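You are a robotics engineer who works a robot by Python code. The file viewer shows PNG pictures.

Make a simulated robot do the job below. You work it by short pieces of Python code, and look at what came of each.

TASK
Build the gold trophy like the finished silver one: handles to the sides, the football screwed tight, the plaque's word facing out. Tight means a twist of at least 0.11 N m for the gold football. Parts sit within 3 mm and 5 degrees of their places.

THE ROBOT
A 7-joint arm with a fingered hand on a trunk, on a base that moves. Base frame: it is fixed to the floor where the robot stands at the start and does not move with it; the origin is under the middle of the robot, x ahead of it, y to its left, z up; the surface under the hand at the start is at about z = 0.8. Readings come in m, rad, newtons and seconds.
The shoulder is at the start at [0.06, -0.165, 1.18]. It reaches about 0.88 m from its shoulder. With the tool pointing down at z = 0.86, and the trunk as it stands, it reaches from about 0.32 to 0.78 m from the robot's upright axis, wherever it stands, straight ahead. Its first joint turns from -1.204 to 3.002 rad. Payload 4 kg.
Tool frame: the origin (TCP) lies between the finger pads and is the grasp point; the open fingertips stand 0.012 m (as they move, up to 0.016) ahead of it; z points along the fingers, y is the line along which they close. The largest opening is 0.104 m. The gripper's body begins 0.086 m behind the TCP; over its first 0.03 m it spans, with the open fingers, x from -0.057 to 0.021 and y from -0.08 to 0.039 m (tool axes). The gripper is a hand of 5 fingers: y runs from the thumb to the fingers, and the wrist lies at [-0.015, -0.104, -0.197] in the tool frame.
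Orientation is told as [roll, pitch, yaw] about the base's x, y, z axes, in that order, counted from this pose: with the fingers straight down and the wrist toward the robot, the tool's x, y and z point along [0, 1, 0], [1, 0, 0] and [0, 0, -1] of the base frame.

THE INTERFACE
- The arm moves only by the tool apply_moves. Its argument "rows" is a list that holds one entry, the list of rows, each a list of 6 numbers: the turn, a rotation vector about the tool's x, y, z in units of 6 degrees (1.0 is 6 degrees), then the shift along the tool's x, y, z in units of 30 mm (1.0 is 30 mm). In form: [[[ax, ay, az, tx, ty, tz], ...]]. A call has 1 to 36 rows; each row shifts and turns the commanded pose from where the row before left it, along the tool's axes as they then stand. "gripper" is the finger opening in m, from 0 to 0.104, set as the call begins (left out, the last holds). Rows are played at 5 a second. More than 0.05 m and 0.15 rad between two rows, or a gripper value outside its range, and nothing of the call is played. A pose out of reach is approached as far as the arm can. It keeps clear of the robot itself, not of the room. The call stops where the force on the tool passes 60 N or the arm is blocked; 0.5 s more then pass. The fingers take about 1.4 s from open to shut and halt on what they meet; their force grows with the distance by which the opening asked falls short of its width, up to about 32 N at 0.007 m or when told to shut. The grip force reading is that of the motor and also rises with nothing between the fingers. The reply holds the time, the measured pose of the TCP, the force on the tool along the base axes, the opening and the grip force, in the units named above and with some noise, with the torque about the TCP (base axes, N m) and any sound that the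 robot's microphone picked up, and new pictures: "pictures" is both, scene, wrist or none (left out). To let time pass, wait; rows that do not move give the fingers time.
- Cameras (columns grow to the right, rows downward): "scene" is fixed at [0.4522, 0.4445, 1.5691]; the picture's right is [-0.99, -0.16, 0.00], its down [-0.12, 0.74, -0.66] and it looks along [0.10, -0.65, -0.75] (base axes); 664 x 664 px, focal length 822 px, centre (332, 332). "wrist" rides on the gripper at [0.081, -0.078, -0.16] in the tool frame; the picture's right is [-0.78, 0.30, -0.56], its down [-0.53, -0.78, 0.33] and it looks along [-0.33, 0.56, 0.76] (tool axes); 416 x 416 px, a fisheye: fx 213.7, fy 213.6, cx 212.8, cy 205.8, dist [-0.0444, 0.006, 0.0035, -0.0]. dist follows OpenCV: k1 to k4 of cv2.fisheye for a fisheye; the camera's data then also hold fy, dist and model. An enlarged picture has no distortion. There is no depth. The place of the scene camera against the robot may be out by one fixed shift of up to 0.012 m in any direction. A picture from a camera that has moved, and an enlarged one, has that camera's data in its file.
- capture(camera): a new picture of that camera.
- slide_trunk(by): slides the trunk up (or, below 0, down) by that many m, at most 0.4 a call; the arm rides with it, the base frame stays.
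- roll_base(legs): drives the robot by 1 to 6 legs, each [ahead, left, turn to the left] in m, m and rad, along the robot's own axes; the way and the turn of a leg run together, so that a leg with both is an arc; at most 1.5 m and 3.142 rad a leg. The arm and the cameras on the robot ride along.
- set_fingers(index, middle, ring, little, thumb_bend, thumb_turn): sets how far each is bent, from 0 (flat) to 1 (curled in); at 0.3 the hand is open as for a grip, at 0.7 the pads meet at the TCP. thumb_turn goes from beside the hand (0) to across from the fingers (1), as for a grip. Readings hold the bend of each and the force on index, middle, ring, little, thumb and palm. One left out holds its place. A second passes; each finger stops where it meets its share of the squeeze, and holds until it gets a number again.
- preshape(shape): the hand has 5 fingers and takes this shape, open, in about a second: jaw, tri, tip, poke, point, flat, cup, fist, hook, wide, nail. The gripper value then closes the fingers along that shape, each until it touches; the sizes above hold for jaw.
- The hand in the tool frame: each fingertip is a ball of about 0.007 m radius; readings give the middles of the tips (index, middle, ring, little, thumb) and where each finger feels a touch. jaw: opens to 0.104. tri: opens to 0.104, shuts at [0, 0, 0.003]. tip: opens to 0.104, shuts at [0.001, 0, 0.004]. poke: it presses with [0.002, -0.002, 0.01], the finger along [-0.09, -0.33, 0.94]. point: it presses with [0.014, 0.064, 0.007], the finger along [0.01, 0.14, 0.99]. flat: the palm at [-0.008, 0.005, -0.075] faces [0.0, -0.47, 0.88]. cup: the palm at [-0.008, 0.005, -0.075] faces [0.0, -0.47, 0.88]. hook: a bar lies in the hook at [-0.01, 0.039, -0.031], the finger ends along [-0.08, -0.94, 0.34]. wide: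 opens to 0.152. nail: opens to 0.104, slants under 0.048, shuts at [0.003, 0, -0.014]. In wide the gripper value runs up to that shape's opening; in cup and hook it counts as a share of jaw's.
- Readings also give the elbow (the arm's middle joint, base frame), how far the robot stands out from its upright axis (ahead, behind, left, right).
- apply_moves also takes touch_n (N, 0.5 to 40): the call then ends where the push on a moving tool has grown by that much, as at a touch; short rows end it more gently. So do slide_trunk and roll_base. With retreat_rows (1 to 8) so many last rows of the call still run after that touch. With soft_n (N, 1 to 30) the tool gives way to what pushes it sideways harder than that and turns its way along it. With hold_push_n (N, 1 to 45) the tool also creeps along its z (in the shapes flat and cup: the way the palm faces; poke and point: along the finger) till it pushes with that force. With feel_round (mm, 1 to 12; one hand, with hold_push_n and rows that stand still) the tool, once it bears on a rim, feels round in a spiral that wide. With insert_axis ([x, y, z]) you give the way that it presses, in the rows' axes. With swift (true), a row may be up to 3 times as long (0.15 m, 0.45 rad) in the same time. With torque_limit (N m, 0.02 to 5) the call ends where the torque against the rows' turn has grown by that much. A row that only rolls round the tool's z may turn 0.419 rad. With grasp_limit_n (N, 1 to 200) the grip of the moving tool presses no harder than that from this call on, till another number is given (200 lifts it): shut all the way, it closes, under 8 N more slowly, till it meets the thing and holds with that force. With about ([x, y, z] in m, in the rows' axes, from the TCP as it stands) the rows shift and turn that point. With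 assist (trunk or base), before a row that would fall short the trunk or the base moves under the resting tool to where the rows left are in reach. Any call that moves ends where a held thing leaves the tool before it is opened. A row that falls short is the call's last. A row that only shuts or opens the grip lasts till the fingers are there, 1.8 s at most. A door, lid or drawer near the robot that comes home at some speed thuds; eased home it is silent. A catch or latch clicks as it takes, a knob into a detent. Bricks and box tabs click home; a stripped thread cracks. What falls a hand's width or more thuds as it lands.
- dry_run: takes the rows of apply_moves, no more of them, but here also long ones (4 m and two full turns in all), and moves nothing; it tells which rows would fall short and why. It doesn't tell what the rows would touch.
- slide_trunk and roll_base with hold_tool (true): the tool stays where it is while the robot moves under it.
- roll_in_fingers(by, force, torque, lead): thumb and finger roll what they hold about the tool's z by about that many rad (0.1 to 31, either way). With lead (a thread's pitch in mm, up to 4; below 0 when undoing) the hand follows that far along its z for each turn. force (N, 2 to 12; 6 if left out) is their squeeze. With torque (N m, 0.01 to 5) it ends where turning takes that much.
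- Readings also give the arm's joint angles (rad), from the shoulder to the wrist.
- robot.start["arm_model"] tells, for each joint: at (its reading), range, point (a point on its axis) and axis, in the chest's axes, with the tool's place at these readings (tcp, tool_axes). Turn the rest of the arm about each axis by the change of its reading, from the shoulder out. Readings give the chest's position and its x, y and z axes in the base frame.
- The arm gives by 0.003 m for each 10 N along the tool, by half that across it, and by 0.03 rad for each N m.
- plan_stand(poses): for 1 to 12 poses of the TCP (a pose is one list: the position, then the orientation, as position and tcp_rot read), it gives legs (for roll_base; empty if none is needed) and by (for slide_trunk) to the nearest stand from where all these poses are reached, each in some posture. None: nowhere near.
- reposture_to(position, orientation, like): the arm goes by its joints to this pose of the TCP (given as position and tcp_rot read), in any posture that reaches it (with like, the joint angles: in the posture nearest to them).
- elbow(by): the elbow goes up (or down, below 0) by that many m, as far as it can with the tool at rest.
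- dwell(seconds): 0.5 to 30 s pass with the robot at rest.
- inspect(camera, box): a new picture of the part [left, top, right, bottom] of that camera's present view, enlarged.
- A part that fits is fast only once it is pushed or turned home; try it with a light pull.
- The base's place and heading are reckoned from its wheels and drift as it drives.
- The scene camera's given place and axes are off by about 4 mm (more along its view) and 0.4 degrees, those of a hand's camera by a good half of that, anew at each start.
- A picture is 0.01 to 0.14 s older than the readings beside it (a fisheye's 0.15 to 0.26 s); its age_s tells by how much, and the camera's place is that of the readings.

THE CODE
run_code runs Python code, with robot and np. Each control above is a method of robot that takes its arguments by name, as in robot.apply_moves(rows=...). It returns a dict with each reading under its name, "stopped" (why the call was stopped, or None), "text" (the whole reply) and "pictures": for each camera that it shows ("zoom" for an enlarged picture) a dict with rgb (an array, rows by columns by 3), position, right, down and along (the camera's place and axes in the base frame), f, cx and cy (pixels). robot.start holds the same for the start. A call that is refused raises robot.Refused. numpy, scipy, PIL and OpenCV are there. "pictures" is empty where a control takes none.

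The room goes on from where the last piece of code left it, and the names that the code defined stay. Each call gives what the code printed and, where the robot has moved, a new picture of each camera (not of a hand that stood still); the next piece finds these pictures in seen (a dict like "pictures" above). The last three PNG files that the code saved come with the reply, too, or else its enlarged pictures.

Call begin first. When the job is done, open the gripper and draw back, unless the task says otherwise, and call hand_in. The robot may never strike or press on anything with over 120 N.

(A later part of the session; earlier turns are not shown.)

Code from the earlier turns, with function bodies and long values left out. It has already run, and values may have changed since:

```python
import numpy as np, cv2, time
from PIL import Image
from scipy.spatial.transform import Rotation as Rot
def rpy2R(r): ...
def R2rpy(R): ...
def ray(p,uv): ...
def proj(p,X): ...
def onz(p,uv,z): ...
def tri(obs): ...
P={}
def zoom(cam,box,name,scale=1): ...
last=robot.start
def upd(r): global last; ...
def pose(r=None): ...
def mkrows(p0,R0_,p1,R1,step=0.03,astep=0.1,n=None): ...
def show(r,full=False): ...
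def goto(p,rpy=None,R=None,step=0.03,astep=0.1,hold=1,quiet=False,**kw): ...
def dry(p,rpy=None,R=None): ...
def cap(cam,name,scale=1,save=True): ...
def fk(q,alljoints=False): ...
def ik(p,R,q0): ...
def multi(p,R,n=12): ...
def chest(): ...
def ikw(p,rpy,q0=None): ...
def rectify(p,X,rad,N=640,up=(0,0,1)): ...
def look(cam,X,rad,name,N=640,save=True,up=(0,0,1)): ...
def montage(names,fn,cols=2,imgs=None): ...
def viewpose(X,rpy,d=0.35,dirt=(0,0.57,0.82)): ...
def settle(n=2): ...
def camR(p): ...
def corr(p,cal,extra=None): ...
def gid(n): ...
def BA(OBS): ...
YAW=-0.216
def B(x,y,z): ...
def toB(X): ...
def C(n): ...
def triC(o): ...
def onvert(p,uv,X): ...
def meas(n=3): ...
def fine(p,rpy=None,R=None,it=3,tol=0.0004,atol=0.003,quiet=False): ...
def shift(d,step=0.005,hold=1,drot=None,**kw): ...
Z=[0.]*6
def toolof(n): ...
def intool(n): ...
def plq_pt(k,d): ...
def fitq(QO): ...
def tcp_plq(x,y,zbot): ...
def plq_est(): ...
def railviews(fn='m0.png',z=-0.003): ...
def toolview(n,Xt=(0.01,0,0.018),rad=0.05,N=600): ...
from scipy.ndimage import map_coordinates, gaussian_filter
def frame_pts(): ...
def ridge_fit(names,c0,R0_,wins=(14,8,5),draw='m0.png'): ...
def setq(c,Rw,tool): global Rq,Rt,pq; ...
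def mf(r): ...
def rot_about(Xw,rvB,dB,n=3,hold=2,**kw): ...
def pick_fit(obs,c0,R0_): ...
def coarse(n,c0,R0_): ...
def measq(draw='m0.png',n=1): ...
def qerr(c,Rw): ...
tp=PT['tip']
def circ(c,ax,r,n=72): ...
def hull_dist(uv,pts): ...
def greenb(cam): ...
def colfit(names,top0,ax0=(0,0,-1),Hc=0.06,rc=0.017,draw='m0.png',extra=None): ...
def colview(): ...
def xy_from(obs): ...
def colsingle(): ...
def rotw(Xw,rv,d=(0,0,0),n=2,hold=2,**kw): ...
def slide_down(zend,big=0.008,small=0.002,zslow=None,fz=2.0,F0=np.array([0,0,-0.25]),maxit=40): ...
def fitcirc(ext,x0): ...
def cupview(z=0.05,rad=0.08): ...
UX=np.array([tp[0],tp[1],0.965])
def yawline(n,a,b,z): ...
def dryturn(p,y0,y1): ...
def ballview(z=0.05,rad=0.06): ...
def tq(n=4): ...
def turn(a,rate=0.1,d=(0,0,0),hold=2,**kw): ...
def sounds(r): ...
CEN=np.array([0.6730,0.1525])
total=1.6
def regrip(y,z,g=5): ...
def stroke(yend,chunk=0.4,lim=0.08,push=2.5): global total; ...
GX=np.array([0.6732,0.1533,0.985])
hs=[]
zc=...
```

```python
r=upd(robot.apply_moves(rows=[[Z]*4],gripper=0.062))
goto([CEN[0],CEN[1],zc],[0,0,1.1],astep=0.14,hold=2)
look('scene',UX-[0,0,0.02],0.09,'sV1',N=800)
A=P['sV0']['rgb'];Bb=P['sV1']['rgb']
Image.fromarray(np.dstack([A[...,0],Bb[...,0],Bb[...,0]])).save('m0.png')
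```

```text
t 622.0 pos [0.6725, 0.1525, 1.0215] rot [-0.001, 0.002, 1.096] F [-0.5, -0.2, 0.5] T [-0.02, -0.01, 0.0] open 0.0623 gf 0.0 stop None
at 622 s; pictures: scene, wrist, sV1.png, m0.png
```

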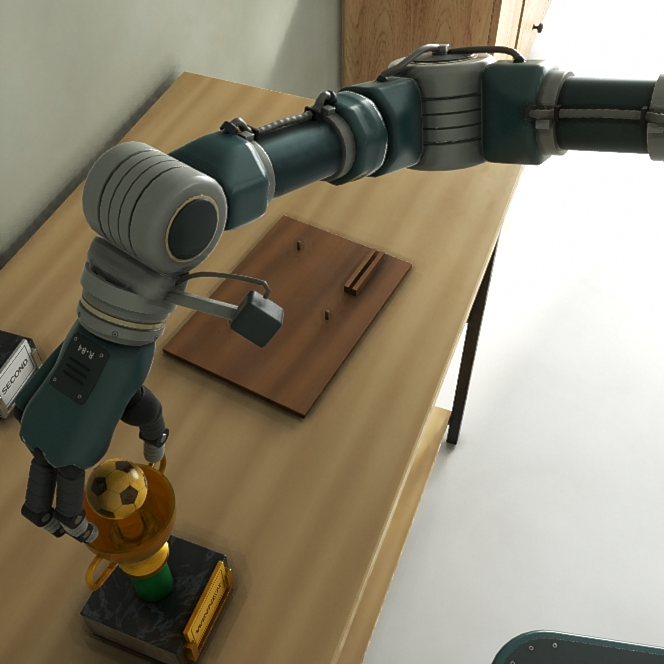

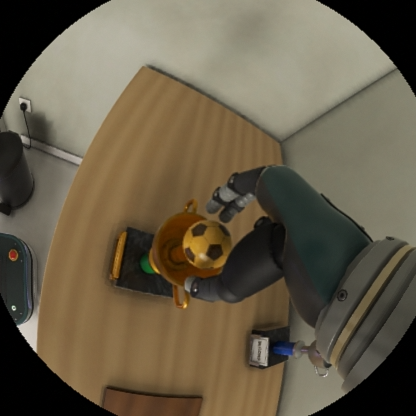

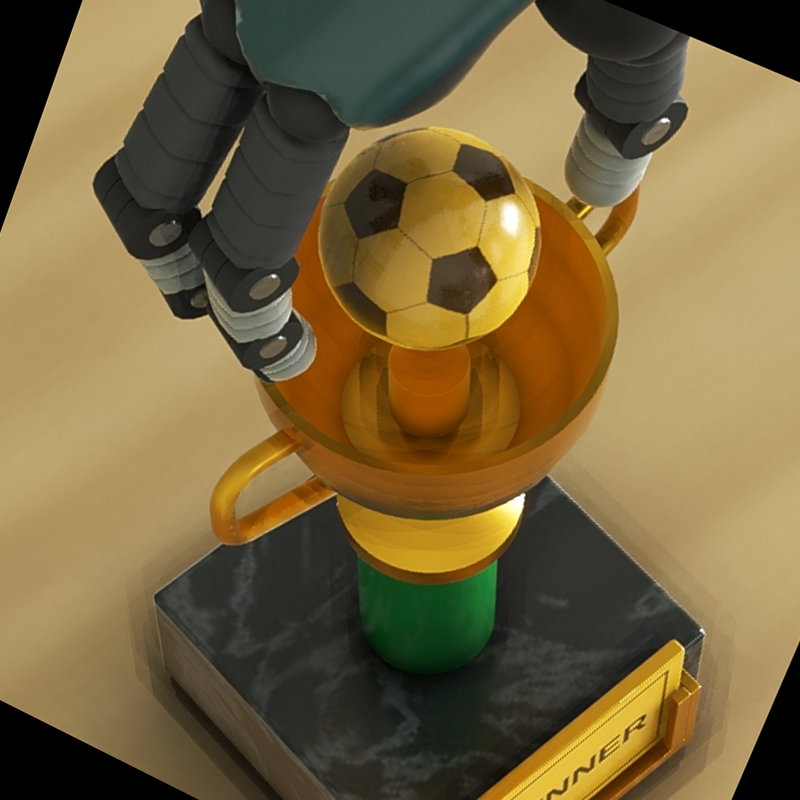

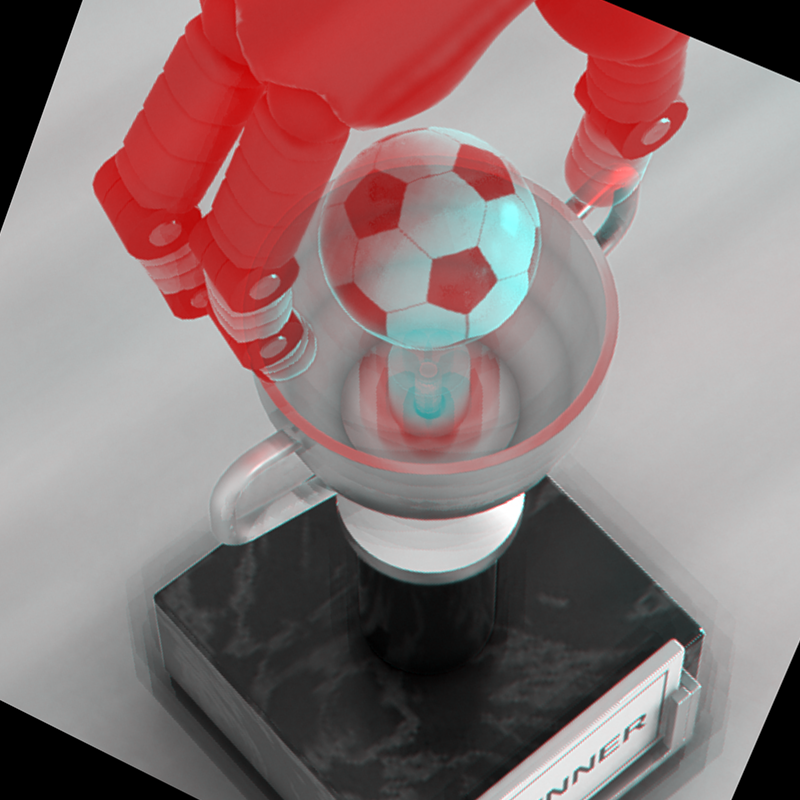

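```python
hs=[]
for k in range(3):
    zc-=0.0004
    regrip(1.9,zc)
    ok=stroke(1.1)
    look('scene',GX,0.06,f'g{k+6}',N=450,save=False);hs.append(f'g{k+6}')
    if ok: ok=stroke(-0.4)
    T_,F_=tq(5);print(ok,round(total,2),T_,F_,last['elbow'])
    if not ok or T_[2]>0.05: break
montage(hs,'m0.png',cols=3)
```

```text
grip [0.6738, 0.1526, 1.0193] [0.002, 0.003, 1.902] [0.05 0.2  0.15] [2.3, 2.3, 0.0, 0.1, 4.6, 0.0] [[0.0073, 0.0214, 0.0033], [-0.0077, 0.0224, 0.0042], [-0.0001, -0.023, 0.003]]
  [0.6724, 0.152, 1.0187] 1.503 [ 0.38 -0.39  2.97] 0.05 None []
  [0.6723, 0.1519, 1.0183] 1.108 [ 0.16 -1.65  2.33] 0.02 None []
  [0.6734, 0.152, 1.0174] 0.708 [ 0.22 -2.26  2.19] 0.06 None []
  [0.6737, 0.1502, 1.0179] 0.303 [ 0.01 -2.04  2.62] 0.05 None []
  [0.6733, 0.1502, 1.0175] -0.093 [-1.26 -1.34  2.82] 0.08 None []
  [0.6727, 0.1512, 1.0162] -0.396 [0.37 0.05 2.51] 0.08 None []
True 26.9 [0.012 0.032 0.124] [0.26 0.04 2.62] [0.4689, -0.1123, 1.1171]
at 644 s; pictures: scene, wrist, m0.png
```

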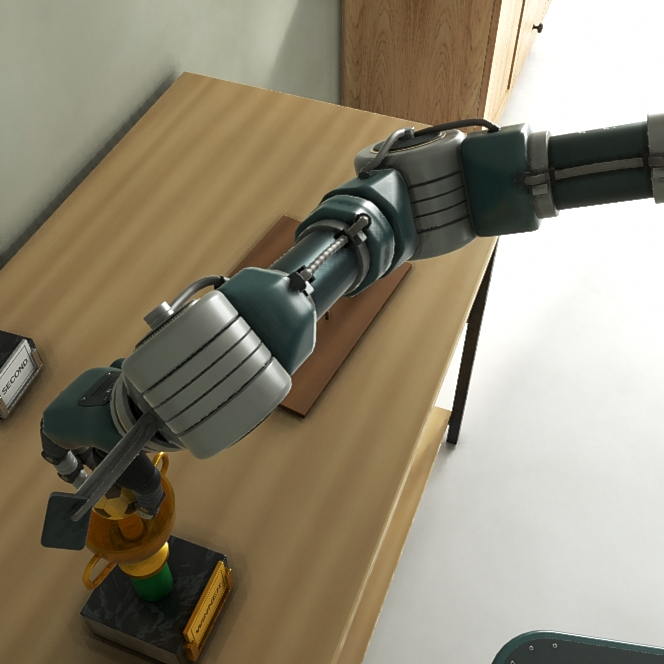

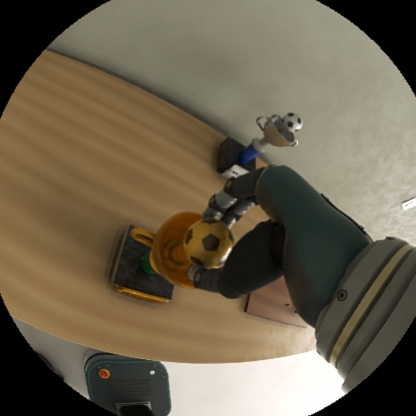

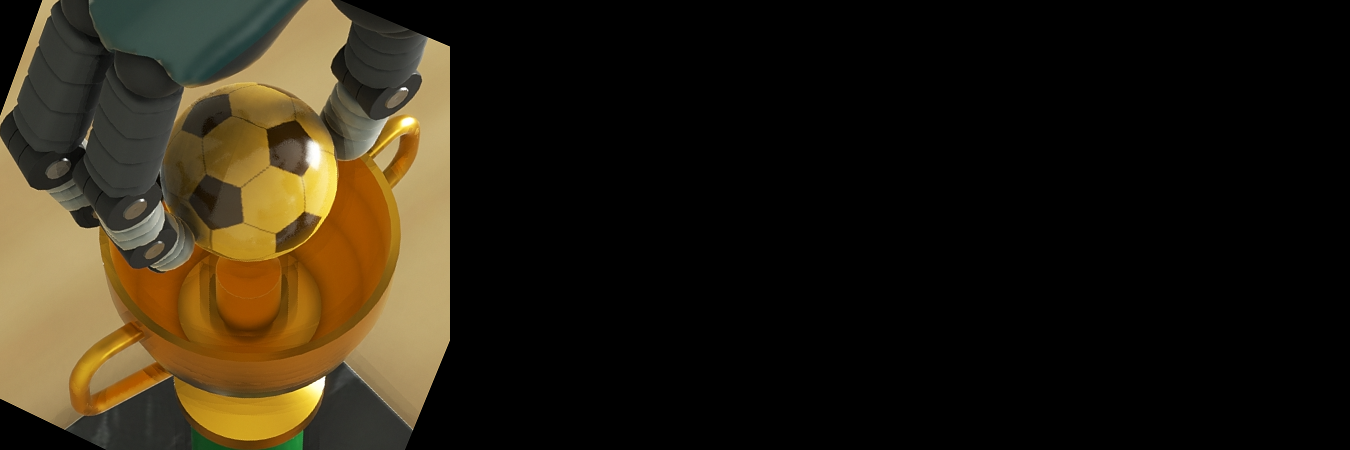

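```python
print('loaded',tq(14))
r=upd(robot.apply_moves(rows=[[Z]*5],gripper=0.062))
print('free',tq(14))
shift([0,0,0.045],step=0.01)
goto([0.7537,0.1153,1.085],[0,0,0.7],step=0.02,hold=3)
look('wrist',UX-[0,0,0.02],0.09,'wV2',N=800)
goto([0.66,0.0,1.09],[0,0,0.9],step=0.02,hold=3)
look('scene',UX-[0,0,0.02],0.09,'sV2',N=800)
A=P['sV0']['rgb'];Bb=P['sV2']['rgb']
Image.fromarray(np.dstack([A[...,0],Bb[...,0],Bb[...,0]])).save('m0.png')
```

```text
loaded (array([0.0129, 0.0214, 0.1093]), array([0.5357, 0.1071, 2.6214]))
free (array([ 0.0021, -0.005 ,  0.005 ]), array([ 0.2857, -0.1929, -0.1571]))
t 659.0 pos [0.7537, 0.1146, 1.0852] rot [-0.002, 0.004, 0.695] F [-0.1, -0.6, 0.5] T [0.01, 0.0, -0.04] open 0.0618 gf 0.0 stop None
t 661.3 pos [0.6599, 0.0012, 1.0889] rot [0.003, 0.002, 0.9] F [0.1, 0.0, 0.2] T [0.01, 0.0, -0.06] open 0.0618 gf 0.1 stop None
at 661 s; pictures: scene, wrist, wV2.png, sV2.png, m0.png
```

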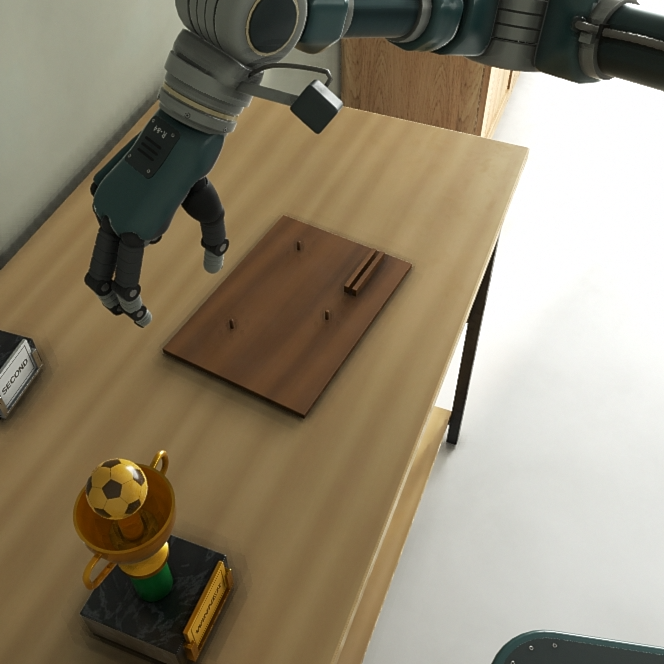

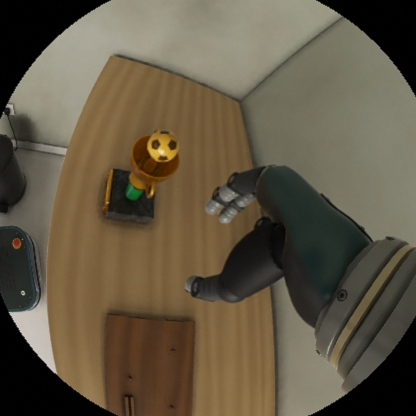

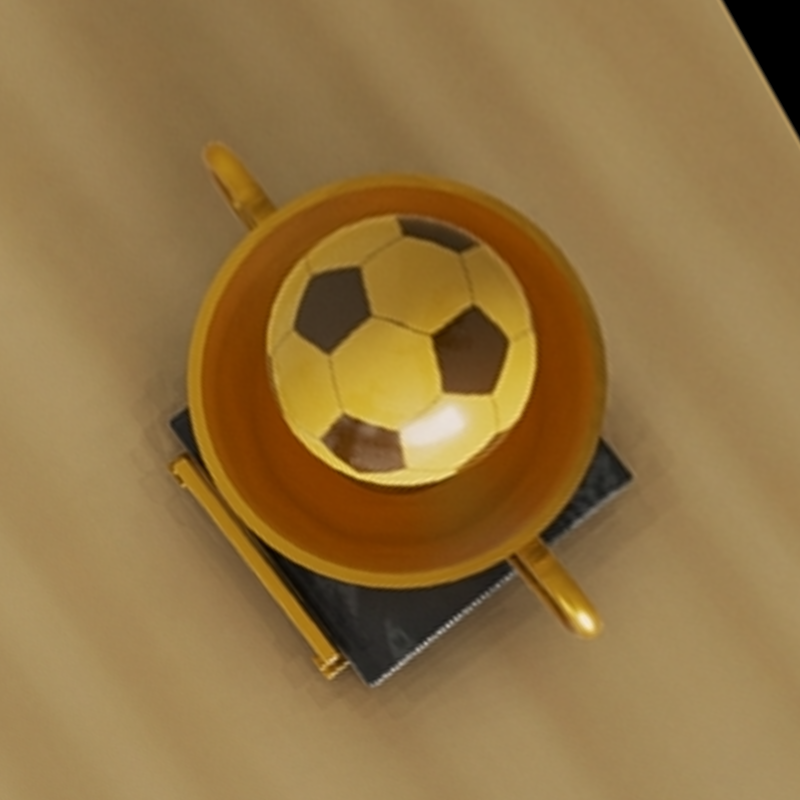

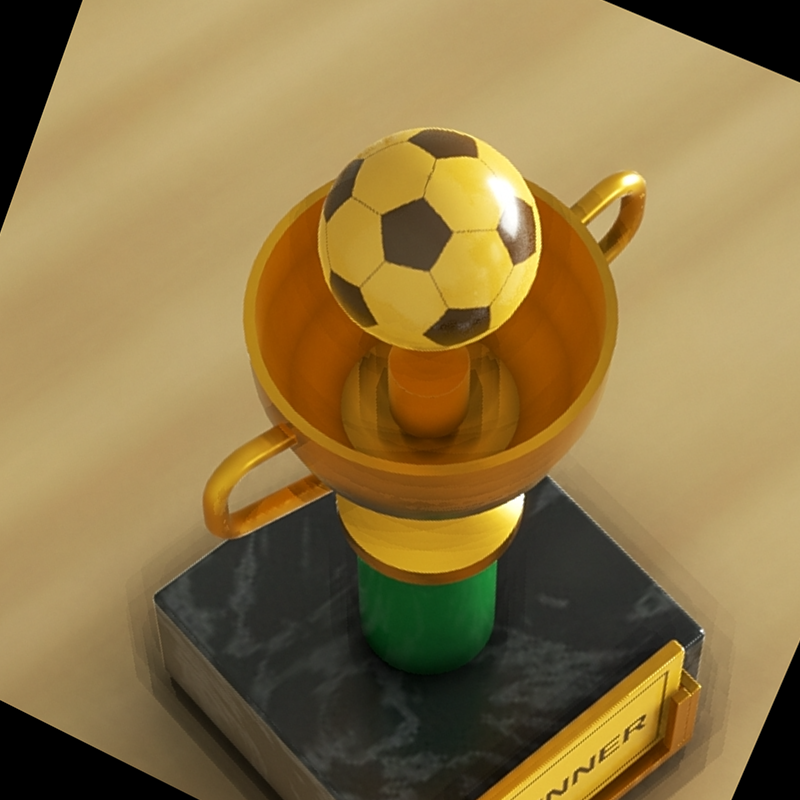

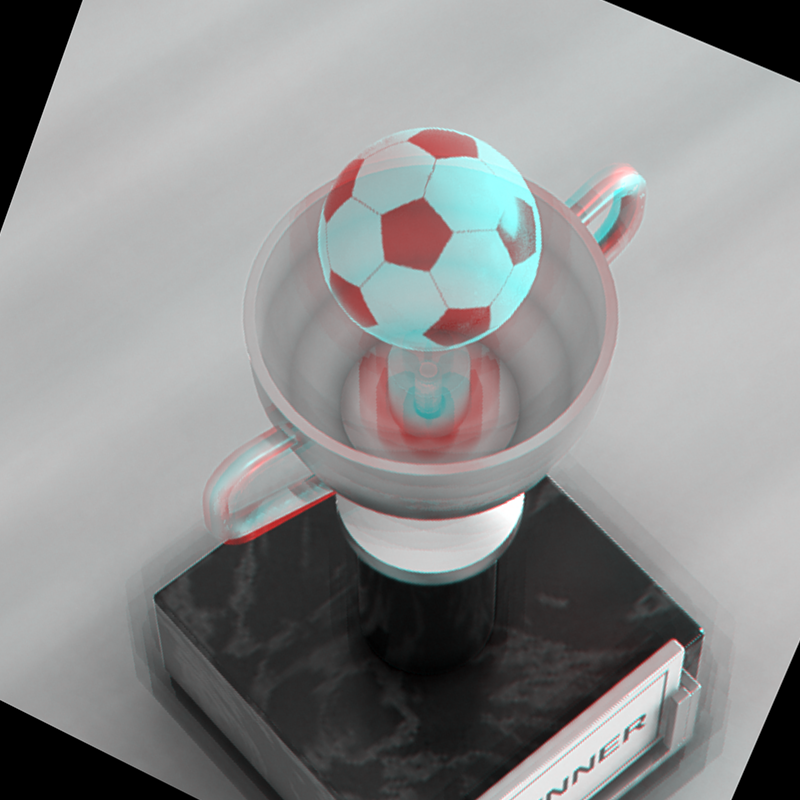

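```python
print('handles w',yawline('wV2',(216,154),(588,623),0.978)[0],'base',yawline('wV2',(170,420),(371,686),0.842)[0],yawline('wV2',(634,479),(371,686),0.842)[0]+90)
print('handles s',yawline('sV2',(218,484),(632,184),0.98)[0])
def ballcentre(n,zc_):
    return onz(C('sV2'),(430,239),zc_)
BCEN=onvert(C('sV2'),(430,239),np.array([0.6732,0.1533,1.0]));print(BCEN)
def ballturn(n0,n1,dz=0.0):
    rs=np.random.default_rng(0);V=rs.normal(size=(6000,3));V/=np.linalg.norm(V,axis=1)[:,None]
    c0,c1=C(n0),C(n1)
    def samp(c,V,cen):
        uv=proj(c,cen+0.0228*V);im=c['rgb'].astype(float);g=gaussian_filter(im[...,0],1.0)/gaussian_filter(im[...,0],im.shape[0]/25)
        to=c['position']-cen;to/=np.linalg.norm(to)
        return map_coordinates(g,[uv[:,1],uv[:,0]],order=1),V@to>0.35
    a,m0=samp(c0,V,BCEN+[0,0,dz]);im=c1['rgb'].astype(float);g=gaussian_filter(im[...,0],1.0)/gaussian_filter(im[...,0],im.shape[0]/25);to=c1['position']-BCEN;to/=np.linalg.norm(to)
    out=[]
    for th in np.arange(0,6.28,0.01):
        V2=Rot.from_euler('z',-th).apply(V);m=m0&(V2@to>0.35);uv=proj(c1,BCEN+0.0228*V2[m]);b=map_coordinates(g,[uv[:,1],uv[:,0]],order=1)
        out.append((np.corrcoef(a[m],b)[0,1],th))
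    out=np.array(out);pk=[(round(out[i,1],2),round(out[i,0],2)) for i in range(len(out)) if out[i,0]>=out[i-1,0] and out[i,0]>=out[(i+1)%len(out),0] and out[i,0]>0.6*out[:,0].max()]
    return pk
print('g4->g5',ballturn('g4','g5'));print('g5->g6',ballturn('g5','g6'));print('g6->sV2',ballturn('g6','sV2'))
```

```text
handles w 77.40566146344055 base 76.97886195662359 76.99606002712798
handles s 77.15786751099628
[0.6731 0.1532 1.0158]
g4->g5 [(np.float64(2.2), np.float64(0.51)), (np.float64(2.22), np.float64(0.51)), (np.float64(5.43), np.float64(0.67))]
g5->g6 [(np.float64(2.32), np.float64(0.69)), (np.float64(5.4), np.float64(0.65))]
g6->sV2 [(np.float64(1.4), np.float64(0.79)), (np.float64(4.54), np.float64(0.73))]
at 661 s; pictures: none, as the robot has not moved
```

```python
zc=1.0195
goto([CEN[0],CEN[1],1.085],[0,0,1.3],step=0.02)
goto([CEN[0],CEN[1],1.055],[0,0,1.3],step=0.01);fine([CEN[0],CEN[1],1.055],[0,0,1.3],it=1,tol=0.0013,atol=0.012)
goto([CEN[0],CEN[1],zc],[0,0,1.3],step=0.007,touch_n=3)
T0,_=tq(12);print('zero',T0)
regrip(1.3,zc,g=11)
look('scene',GX,0.06,'t0',N=450,save=False);y00=last['tcp_rot'][2]
d=np.zeros(3);log=[]
for i in range(10):
    r=turn(0.13,rate=0.033,d=d,hold=2,hold_push_n=3.5);s_=sounds(r);T_,F_=tq(10)
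    d=np.r_[np.clip(F_[:2]*0.0003,-0.001,0.001),0];log.append(T_[2]-T0[2])
    print(round(y00-last['tcp_rot'][2],3),T_,F_,r['stopped'],s_)
    if log[-1]>0.157 or r['stopped'] or s_ or (len(log)>2 and log[-1]<max(log)-0.03): break
look('scene',GX,0.06,'t1',N=450,save=False);montage(['t0','t1'],'m0.png');print(ballturn('t0','t1'))
```

```text
t 663.5 pos [0.6736, 0.151, 1.0849] rot [-0.003, -0.003, 1.299] F [-0.8, -1.0, 1.2] T [0.0, -0.01, -0.02] open 0.0618 gf 0.0 stop None
t 664.5 pos [0.6716, 0.1529, 1.0552] rot [-0.001, -0.003, 1.299] F [-0.4, -1.0, 0.8] T [0.0, 0.02, -0.01] open 0.0618 gf 0.0 stop None
fine 1 err mm [-0.1  0.3 -0.8] rot [ 0.0072 -0.0041  0.    ] F [1.1, -1.2, 0.1] ff [0.0, 0.0, 0.0, 0.1, 0.1, 0.0]
t 668.8 pos [0.6747, 0.1522, 1.0195] rot [0.003, -0.003, 1.301] F [-0.9, -0.7, 0.8] T [0.0, 0.01, -0.01] open 0.0618 gf 0.2 stop None
zero [ 0.0042 -0.0083 -0.0067]
grip [0.673, 0.1535, 1.0189] [-0.001, 0.003, 1.3] [-0.37 -1.22 -0.08] [4.4, 4.6, 0.0, 0.1, 10.9, 0.0] [[0.007, 0.0213, 0.0038], [-0.0072, 0.0211, 0.0029], [-0.0003, -0.0247, 0.0026]]
0.124 [-0.053  0.03   0.133] [-0.81 -2.39  3.95] None []
0.25 [-0.043  0.016  0.157] [-0.61 -1.63  3.68] None []
[(np.float64(0.23), np.float64(0.86)), (np.float64(3.34), np.float64(0.6)), (np.float64(3.36), np.float64(0.59))]
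at 689 s; pictures: scene, wrist, m0.png
```

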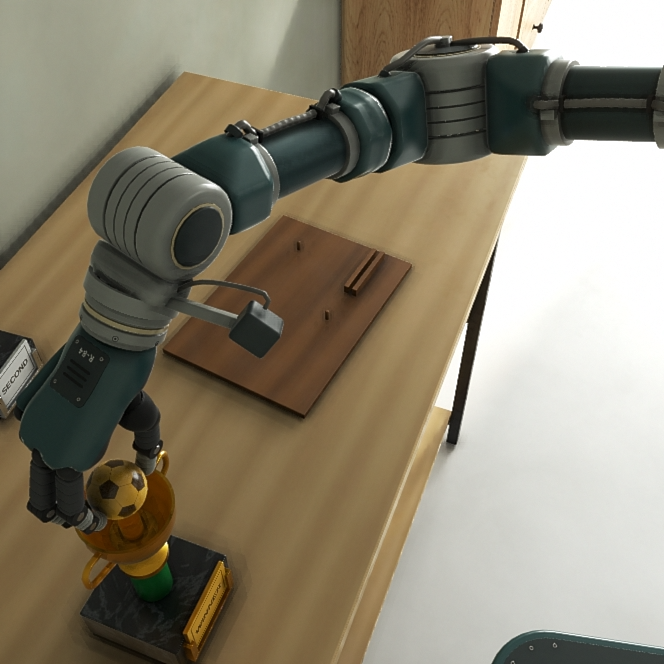

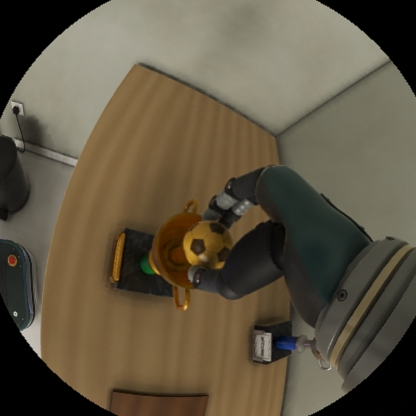

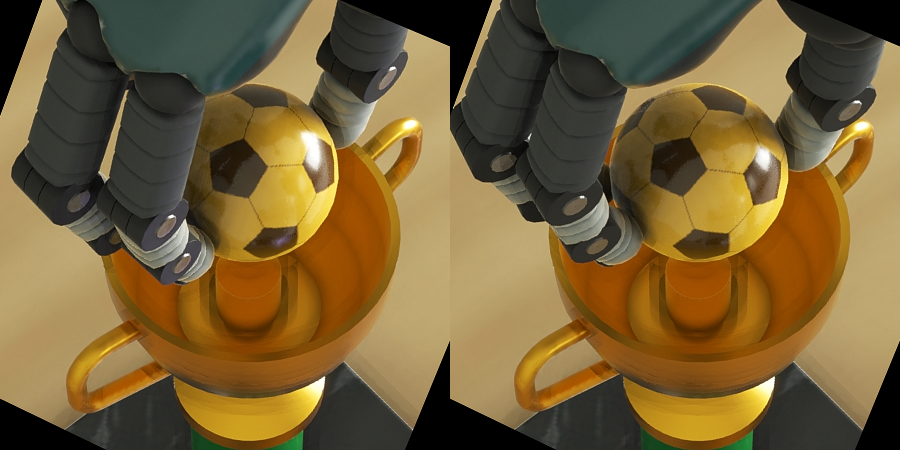

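```python
T1,F1=tq(25);print('loaded',T1,F1)
r=upd(robot.apply_moves(rows=[[Z]*5],gripper=0.064));print(r['finger forces'],sounds(r))
T2,F2=tq(25);print('free',T2,F2,'net',T1[2]-T2[2])
shift([0,0,0.05],step=0.01)
goto([0.7537,0.1153,1.088],[0,0,0.7],step=0.02,hold=3)
look('wrist',UX-[0,0,0.02],0.09,'wV3',N=800)
goto([0.64,-0.02,1.09],[0,0,0.9],step=0.02,hold=3)
look('scene',UX-[0,0,0.02],0.09,'sV3',N=800)
print(ballturn('t1','sV3'),ballturn('sV2','sV3'))
A=P['sV2']['rgb'];Bb=P['sV3']['rgb']
Image.fromarray(np.dstack([A[...,0],Bb[...,0],Bb[...,0]])).save('m0.png')
```

```text
loaded [-0.0484  0.0192  0.1192] [-0.844 -1.416  3.716]
[0.0, 0.0, 0.0, 0.1, 0.1, 0.0] []
free [ 0.0096 -0.0036  0.002 ] [-0.04   0.1    0.092] net 0.1172
t 710.3 pos [0.7525, 0.1154, 1.0867] rot [0.002, -0.006, 0.702] F [0.0, 0.6, 0.0] T [-0.04, 0.02, 0.02] open 0.0646 gf 0.0 stop None
t 712.8 pos [0.6404, -0.0208, 1.0922] rot [0.003, 0.005, 0.897] F [-0.6, -0.5, 1.1] T [0.0, 0.0, -0.04] open 0.0647 gf 0.0 stop None
[(np.float64(3.13), np.float64(0.56)), (np.float64(6.27), np.float64(0.84))] [(np.float64(0.21), np.float64(0.96)), (np.float64(3.37), np.float64(0.71))]
at 713 s; pictures: scene, wrist, wV3.png, sV3.png, m0.png
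```

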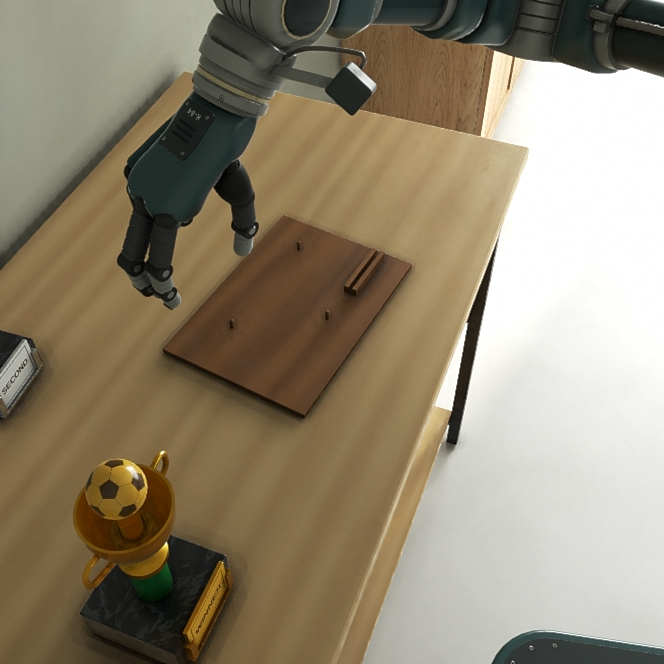

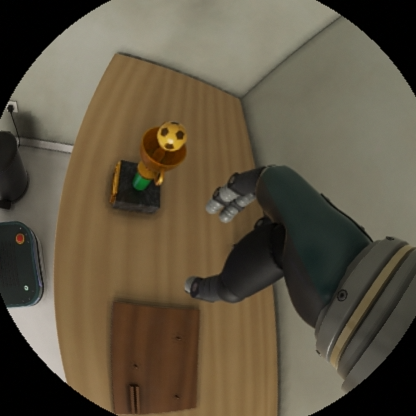

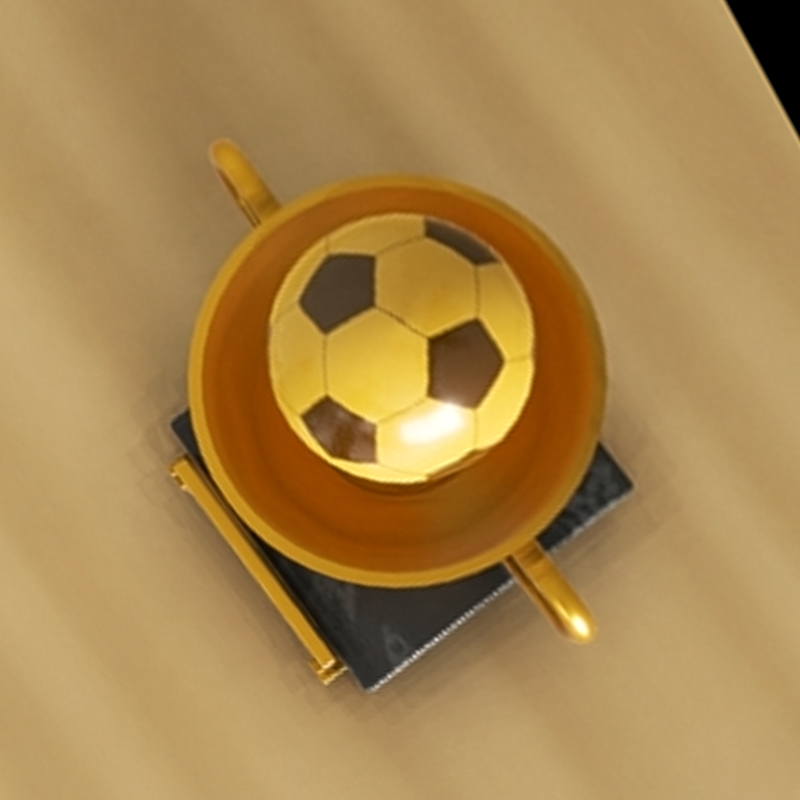

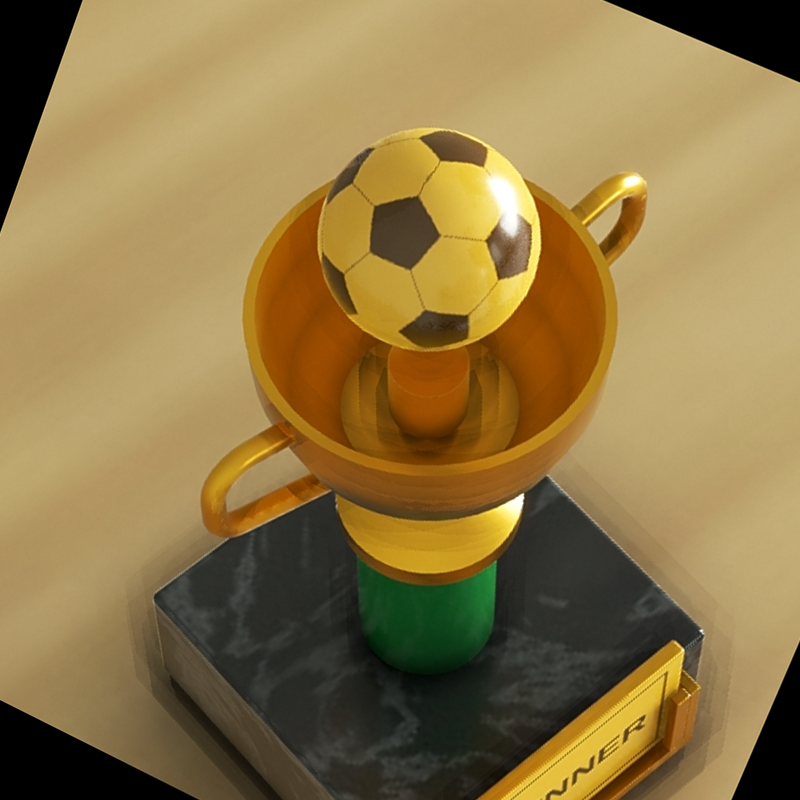

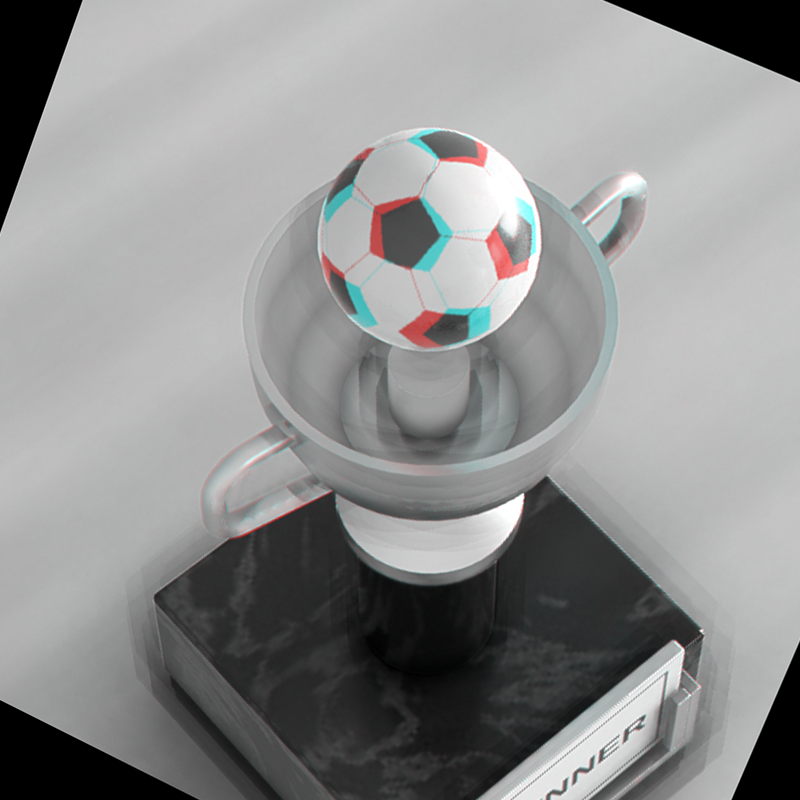

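```python
print('handles w',yawline('wV3',(222,151),(581,628),0.978)[0],'base',yawline('wV3',(171,421),(367,692),0.842)[0],yawline('wV3',(635,487),(367,692),0.842)[0]+90)
goto([CEN[0],CEN[1],1.085],[0,0,1.3],step=0.02)
goto([CEN[0],CEN[1],1.055],[0,0,1.3],step=0.01);fine([CEN[0],CEN[1],1.055],[0,0,1.3],it=1,tol=0.0013,atol=0.012)
goto([CEN[0],CEN[1],zc],[0,0,1.3],step=0.007,touch_n=3)
regrip(1.3,zc,g=16)
look('scene',GX,0.06,'t2',N=450,save=False);y00=last['tcp_rot'][2]
d=np.zeros(3);log=[]
for i in range(4):
    r=turn(0.08,rate=0.027,d=d,hold=2,hold_push_n=4);s_=sounds(r);T_,F_=tq(12)
    d=np.r_[np.clip(F_[:2]*0.0003,-0.001,0.001),0];log.append(T_[2])
    look('scene',GX,0.06,'t3',N=450,save=False)
    print(round(y00-last['tcp_rot'][2],3),T_,F_,r['stopped'],s_,'ball',ballturn('t2','t3')[0])
    if (log[-1]>0.17 and i>=1) or log[-1]>0.19 or r['stopped'] or s_ or (len(log)>1 and log[-1]<max(log)-0.035): break
montage(['t2','t3'],'m0.png');print(tq(15))
```

```text
handles w 76.97044557992484 base 76.89141850645886 77.24593638024638
t 715.4 pos [0.6721, 0.153, 1.0838] rot [-0.001, -0.002, 1.301] F [0.1, 0.3, -0.6] T [0.0, 0.01, 0.02] open 0.0647 gf 0.1 stop None
t 716.5 pos [0.6731, 0.1527, 1.0543] rot [-0.001, -0.002, 1.301] F [-0.6, -0.3, 0.4] T [-0.01, -0.01, -0.01] open 0.0647 gf 0.0 stop None
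fine 0 err mm [0.  0.1 0.7] rot [-0.0017  0.0015 -0.001 ] F [-1.1, -0.4, -0.6] ff [0.0, 0.0, 0.0, 0.1, 0.1, 0.1]
t 719.1 pos [0.6737, 0.1525, 1.0208] rot [-0.001, -0.002, 1.301] F [-0.7, -0.6, 0.4] T [-0.01, -0.02, 0.04] open 0.0647 gf 0.1 stop None
grip [0.6743, 0.1518, 1.0192] [0.002, -0.001, 1.3] [ 0.47 -0.76 -0.04] [7.1, 7.7, 0.0, 0.0, 15.8, 0.0] [[0.0071, 0.0218, 0.004], [-0.0069, 0.0213, 0.0034], [0.0001, -0.0236, 0.0029]]
0.077 [0.015  0.02   0.1742] [ 1.2583 -1.3083  4.3667] None [] ball (np.float64(0.08), np.float64(0.92))
0.162 [-0.0342  0.0192  0.1583] [ 0.6917 -1.15    4.6583] None [] ball (np.float64(0.16), np.float64(0.92))
0.238 [-0.0067  0.005   0.1942] [ 0.6667 -0.425   2.7417] None [] ball (np.float64(0.22), np.float64(0.9))
(array([0.0053, 0.0093, 0.1947]), array([ 0.72  , -0.4267,  3.0933]))
at 746 s; pictures: scene, wrist, m0.png
```

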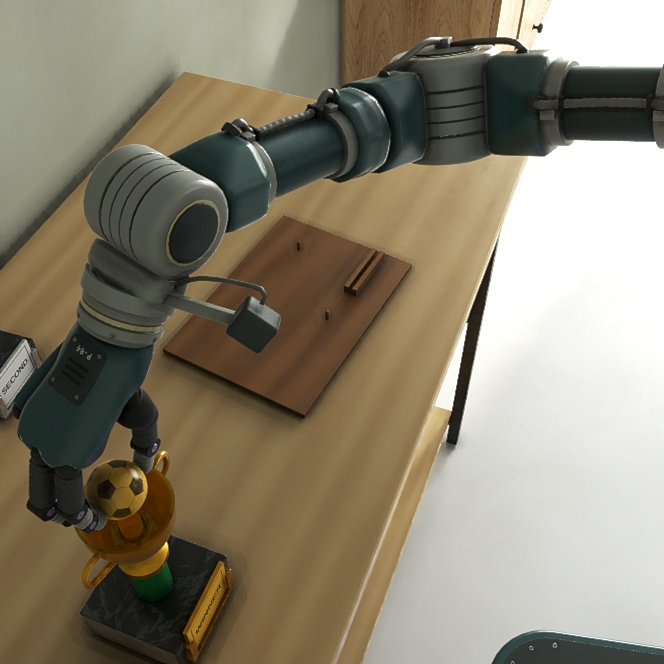

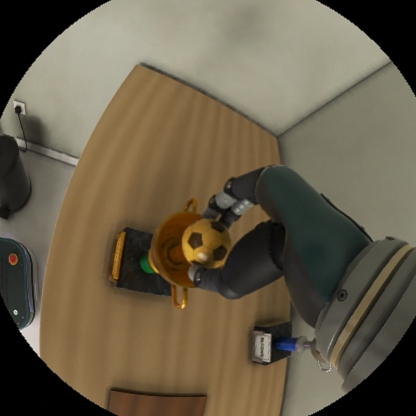

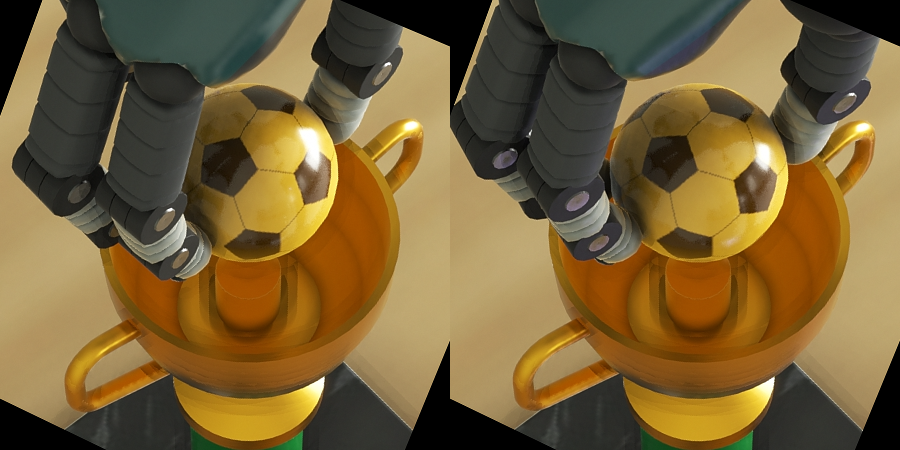

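```python
r=upd(robot.apply_moves(rows=[[Z]*5],gripper=0.066));print(r['finger forces'],sounds(r))
shift([0,0,0.055],step=0.01)
goto([0.7537,0.1153,1.09],[0,0,0.7],step=0.02,hold=3)
look('wrist',UX-[0,0,0.02],0.09,'wV4',N=800)
goto([0.62,0.0,1.10],[0,0,0.4],step=0.02)
rp=[0,-0.45,0.15];pv=np.array([0.50,0.06,0.96])
d=robot.dry_run(rows=[mkrows(*pose(),pv,rpy2R(rp),0.05,0.15)])['text'];print(d)
if 'every row' in d:
    goto([0.52,0.03,1.05],rp,step=0.02);goto(pv,rp,step=0.015,hold=3)
look('wrist',np.array([tp[0],tp[1],0.915]),0.135,'wV5',N=900)
look('scene',UX-[0,0,0.02],0.09,'sV4',N=800)
print(ballturn('t3','sV4'),last['elbow'])
```

```text
[0.1, 0.1, 0.1, 0.0, 0.0, 0.0] []
t 751.8 pos [0.7533, 0.1133, 1.0881] rot [0.003, -0.001, 0.701] F [0.0, 0.0, 0.4] T [-0.02, 0.0, 0.05] open 0.0649 gf 0.1 stop None
t 754.3 pos [0.6215, 0.0002, 1.0996] rot [0.001, -0.004, 0.403] F [-0.1, -0.3, -0.5] T [0.01, -0.01, -0.02] open 0.0649 gf 0.1 stop None
every row is in reach
fingertips at the last pose, as now bent (base frame): [[0.536, 0.075, 0.974], [0.538, 0.057, 0.974], [0.473, 0.031, 1.007], [0.471, 0.02, 1.013], [0.464, 0.055, 0.94]]
t 755.6 pos [0.542, 0.0231, 1.0619] rot [-0.009, -0.347, 0.204] F [-0.9, 0.1, 0.4] T [-0.02, 0.02, 0.0] open 0.0649 gf 0.0 stop None
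t 756.1 pos [0.5409, 0.0298, 1.0488] rot [-0.012, -0.355, 0.204] F [0.3, -0.3, 0.1] T [0.0, -0.02, -0.01] open 0.0649 gf 0.0 stop None
[(np.float64(3.09), np.float64(0.73)), (np.float64(3.13), np.float64(0.74)), (np.float64(6.27), np.float64(0.84))] [0.3613, -0.3269, 1.13]
at 756 s; pictures: scene, wrist, wV4.png, wV5.png, sV4.png
```

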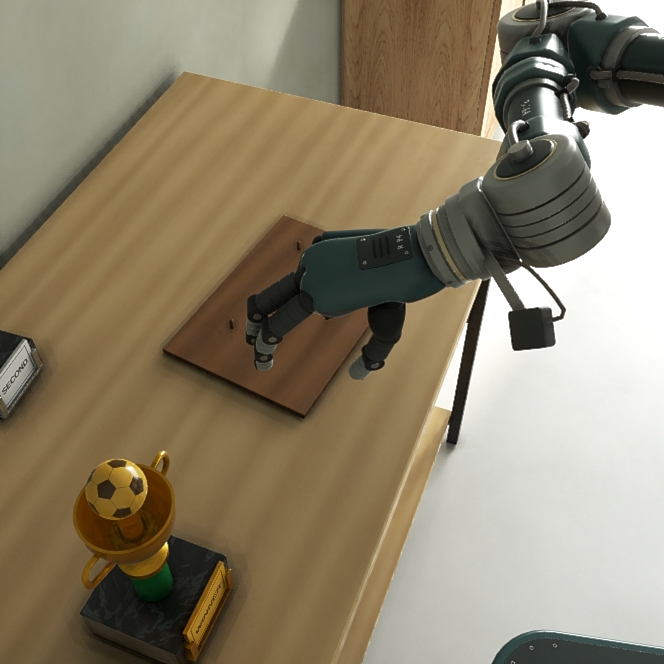

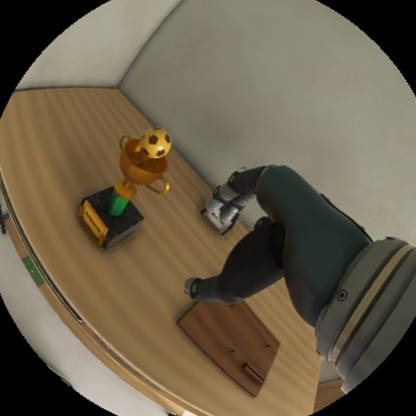

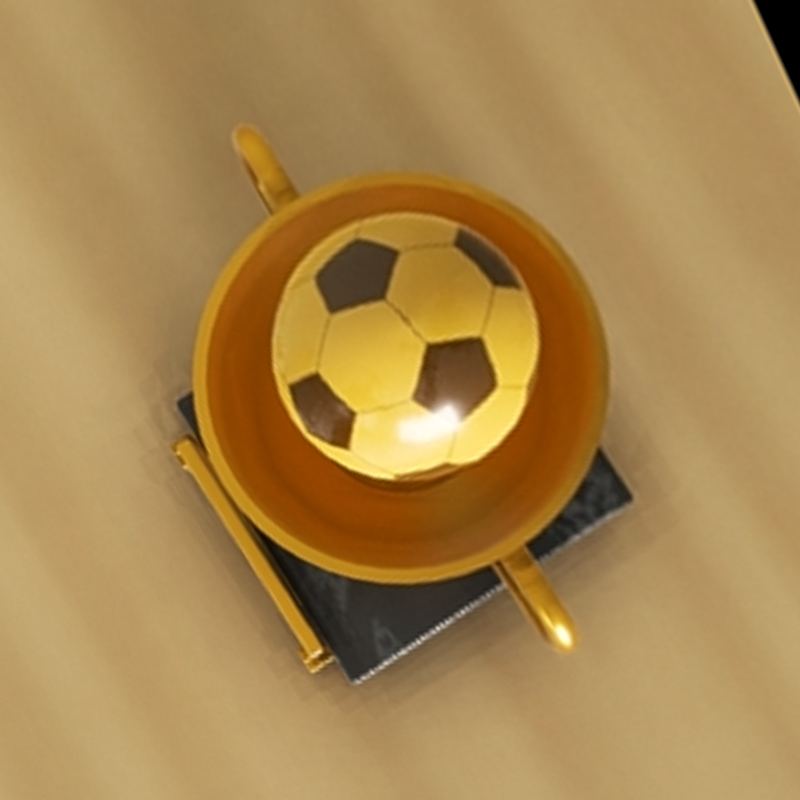

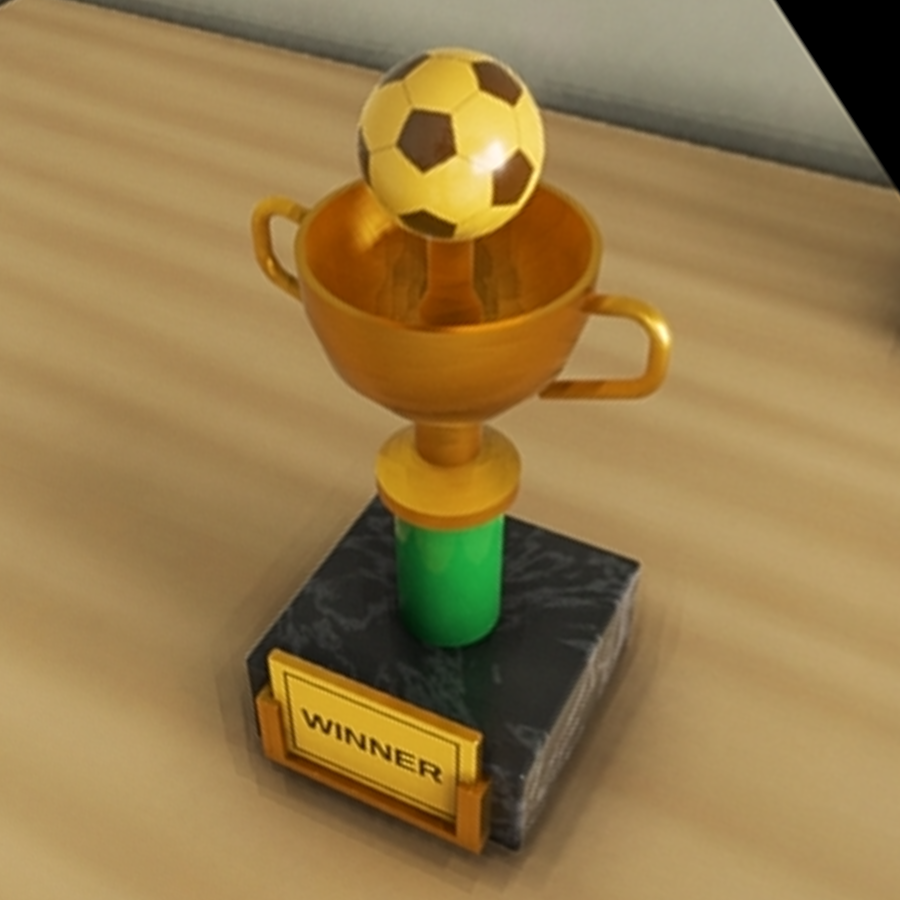

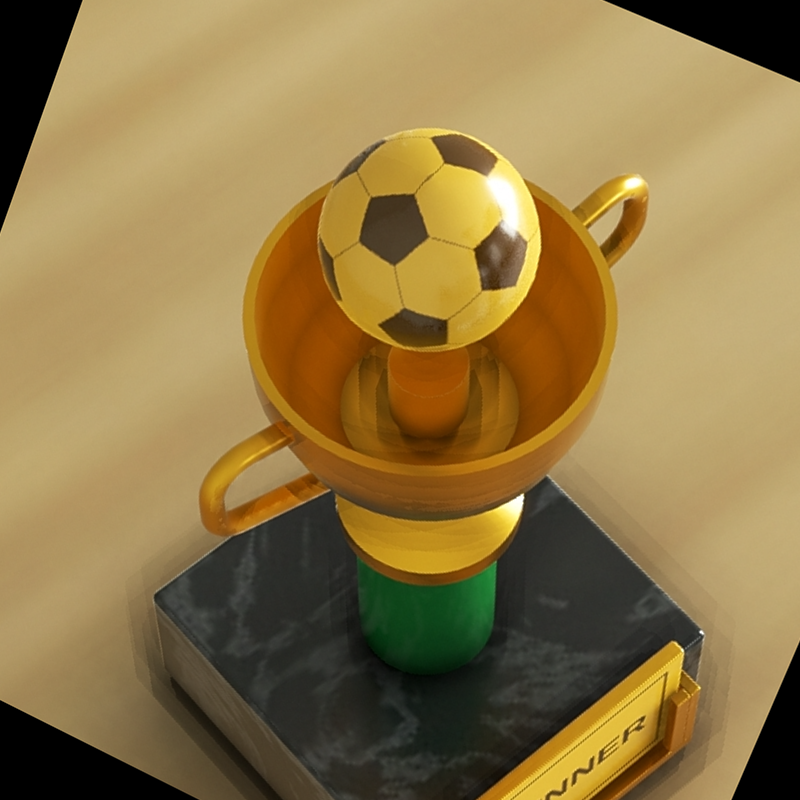

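```python
print(last['text'])
print('handles w',yawline('wV4',(245,137),(562,637),0.978)[0],'base',yawline('wV4',(176,402),(353,685),0.842)[0],yawline('wV4',(634,499),(353,685),0.842)[0]+90)
print('handles s',yawline('sV4',(214,480),(635,187),0.98)[0])
look('wrist',B(-0.053,0,-0.01),0.055,'wQ');look('scene',B(-0.053,0,-0.01),0.055,'sQ')
c,Rw=ridge_fit(['sQ','wQ'],B(-0.053,-0.0007,-0.010),rpy2R([0,0,YAW]),wins=(14,10,6,4),draw=None)
rimv=fitcirc({'sV4':(243,618,None,477),'wV4':(192,610,171,585),'wV5':(294,604,None,335)},[0.673,0.153,0.987,0.04])
ballc=triC({'sV4':(429.5,239.5),'wV5':(452,144),'wV4':(406,346)});print('ball',ballc)
cap('scene','Send',save=False)
A=P['S0']['rgb'];Bb=P['Send']['rgb']
Image.fromarray(np.dstack([A[...,0],Bb[...,0],Bb[...,0]])).save('m0.png')
```

```text
clock: 756.1
position: [0.5409, 0.0298, 1.0488]
tcp_rot: [-0.012, -0.355, 0.204]
wrist_force: [0.3, -0.3, 0.1]
wrist_torque: [0.0, -0.02, -0.01]
opening: 0.0649
gripper_force: 0.0
shape: tri
bend: [0.45, 0.45, 0.95, 0.96, 0.45, 0.99]
finger forces: [0.0, 0.0, 0.1, 0.0, 0.1, 0.0]
fingertips: [[0.0093, 0.0401, 0.0033], [-0.0092, 0.0398, 0.0037], [-0.0252, -0.0066, -0.0552], [-0.0363, -0.0074, -0.0627], [-0.0001, -0.0412, 0.003]]
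joint angles: [1.014, 0.846, -1.225, 2.512, 0.311, -1.538, 1.253]
elbow: [0.3613, -0.3269, 1.13]
out of reach, approached as far as the arm can: row 2 (row 2: joint 4 at its end (1 is at the shoulder); short by 0.015 m and 0.017 rad)
joints allow a turn about the tool's z of: [0.524, -4.712]
trunk travel left (down, up): [-0.747, 0.163]
robot x, y, heading: [0.0888, 0.0789, -0.001]
stands out: [0.507, 0.24, 0.24, 0.482]
chest position: [0.0931, 0.0785, 1.2502]
chest axes: [[1.0, -0.0001, -0.002], [0.0001, 1.0, 0.0024], [0.002, -0.0024, 1.0]]
handles w 76.45180973526168 base 77.0903513812761 77.44937710739536
handles s 76.025601648415
n 96 med res 0.21 rot B [0.033 0.008 0.021]
bottom L [-53.8  37.5 -32.2] bottom R [-52.4 -34.4 -34.5] top mid [-52.7  -0.   14.1]
[0.672  0.1535 0.9879 0.0403] 4.231991796309103
ball (array([0.6728, 0.1532, 1.0157]), array([0.0004, 0.0003, 0.0006]))
at 756 s; pictures: wQ.png, sQ.png, m0.png
```

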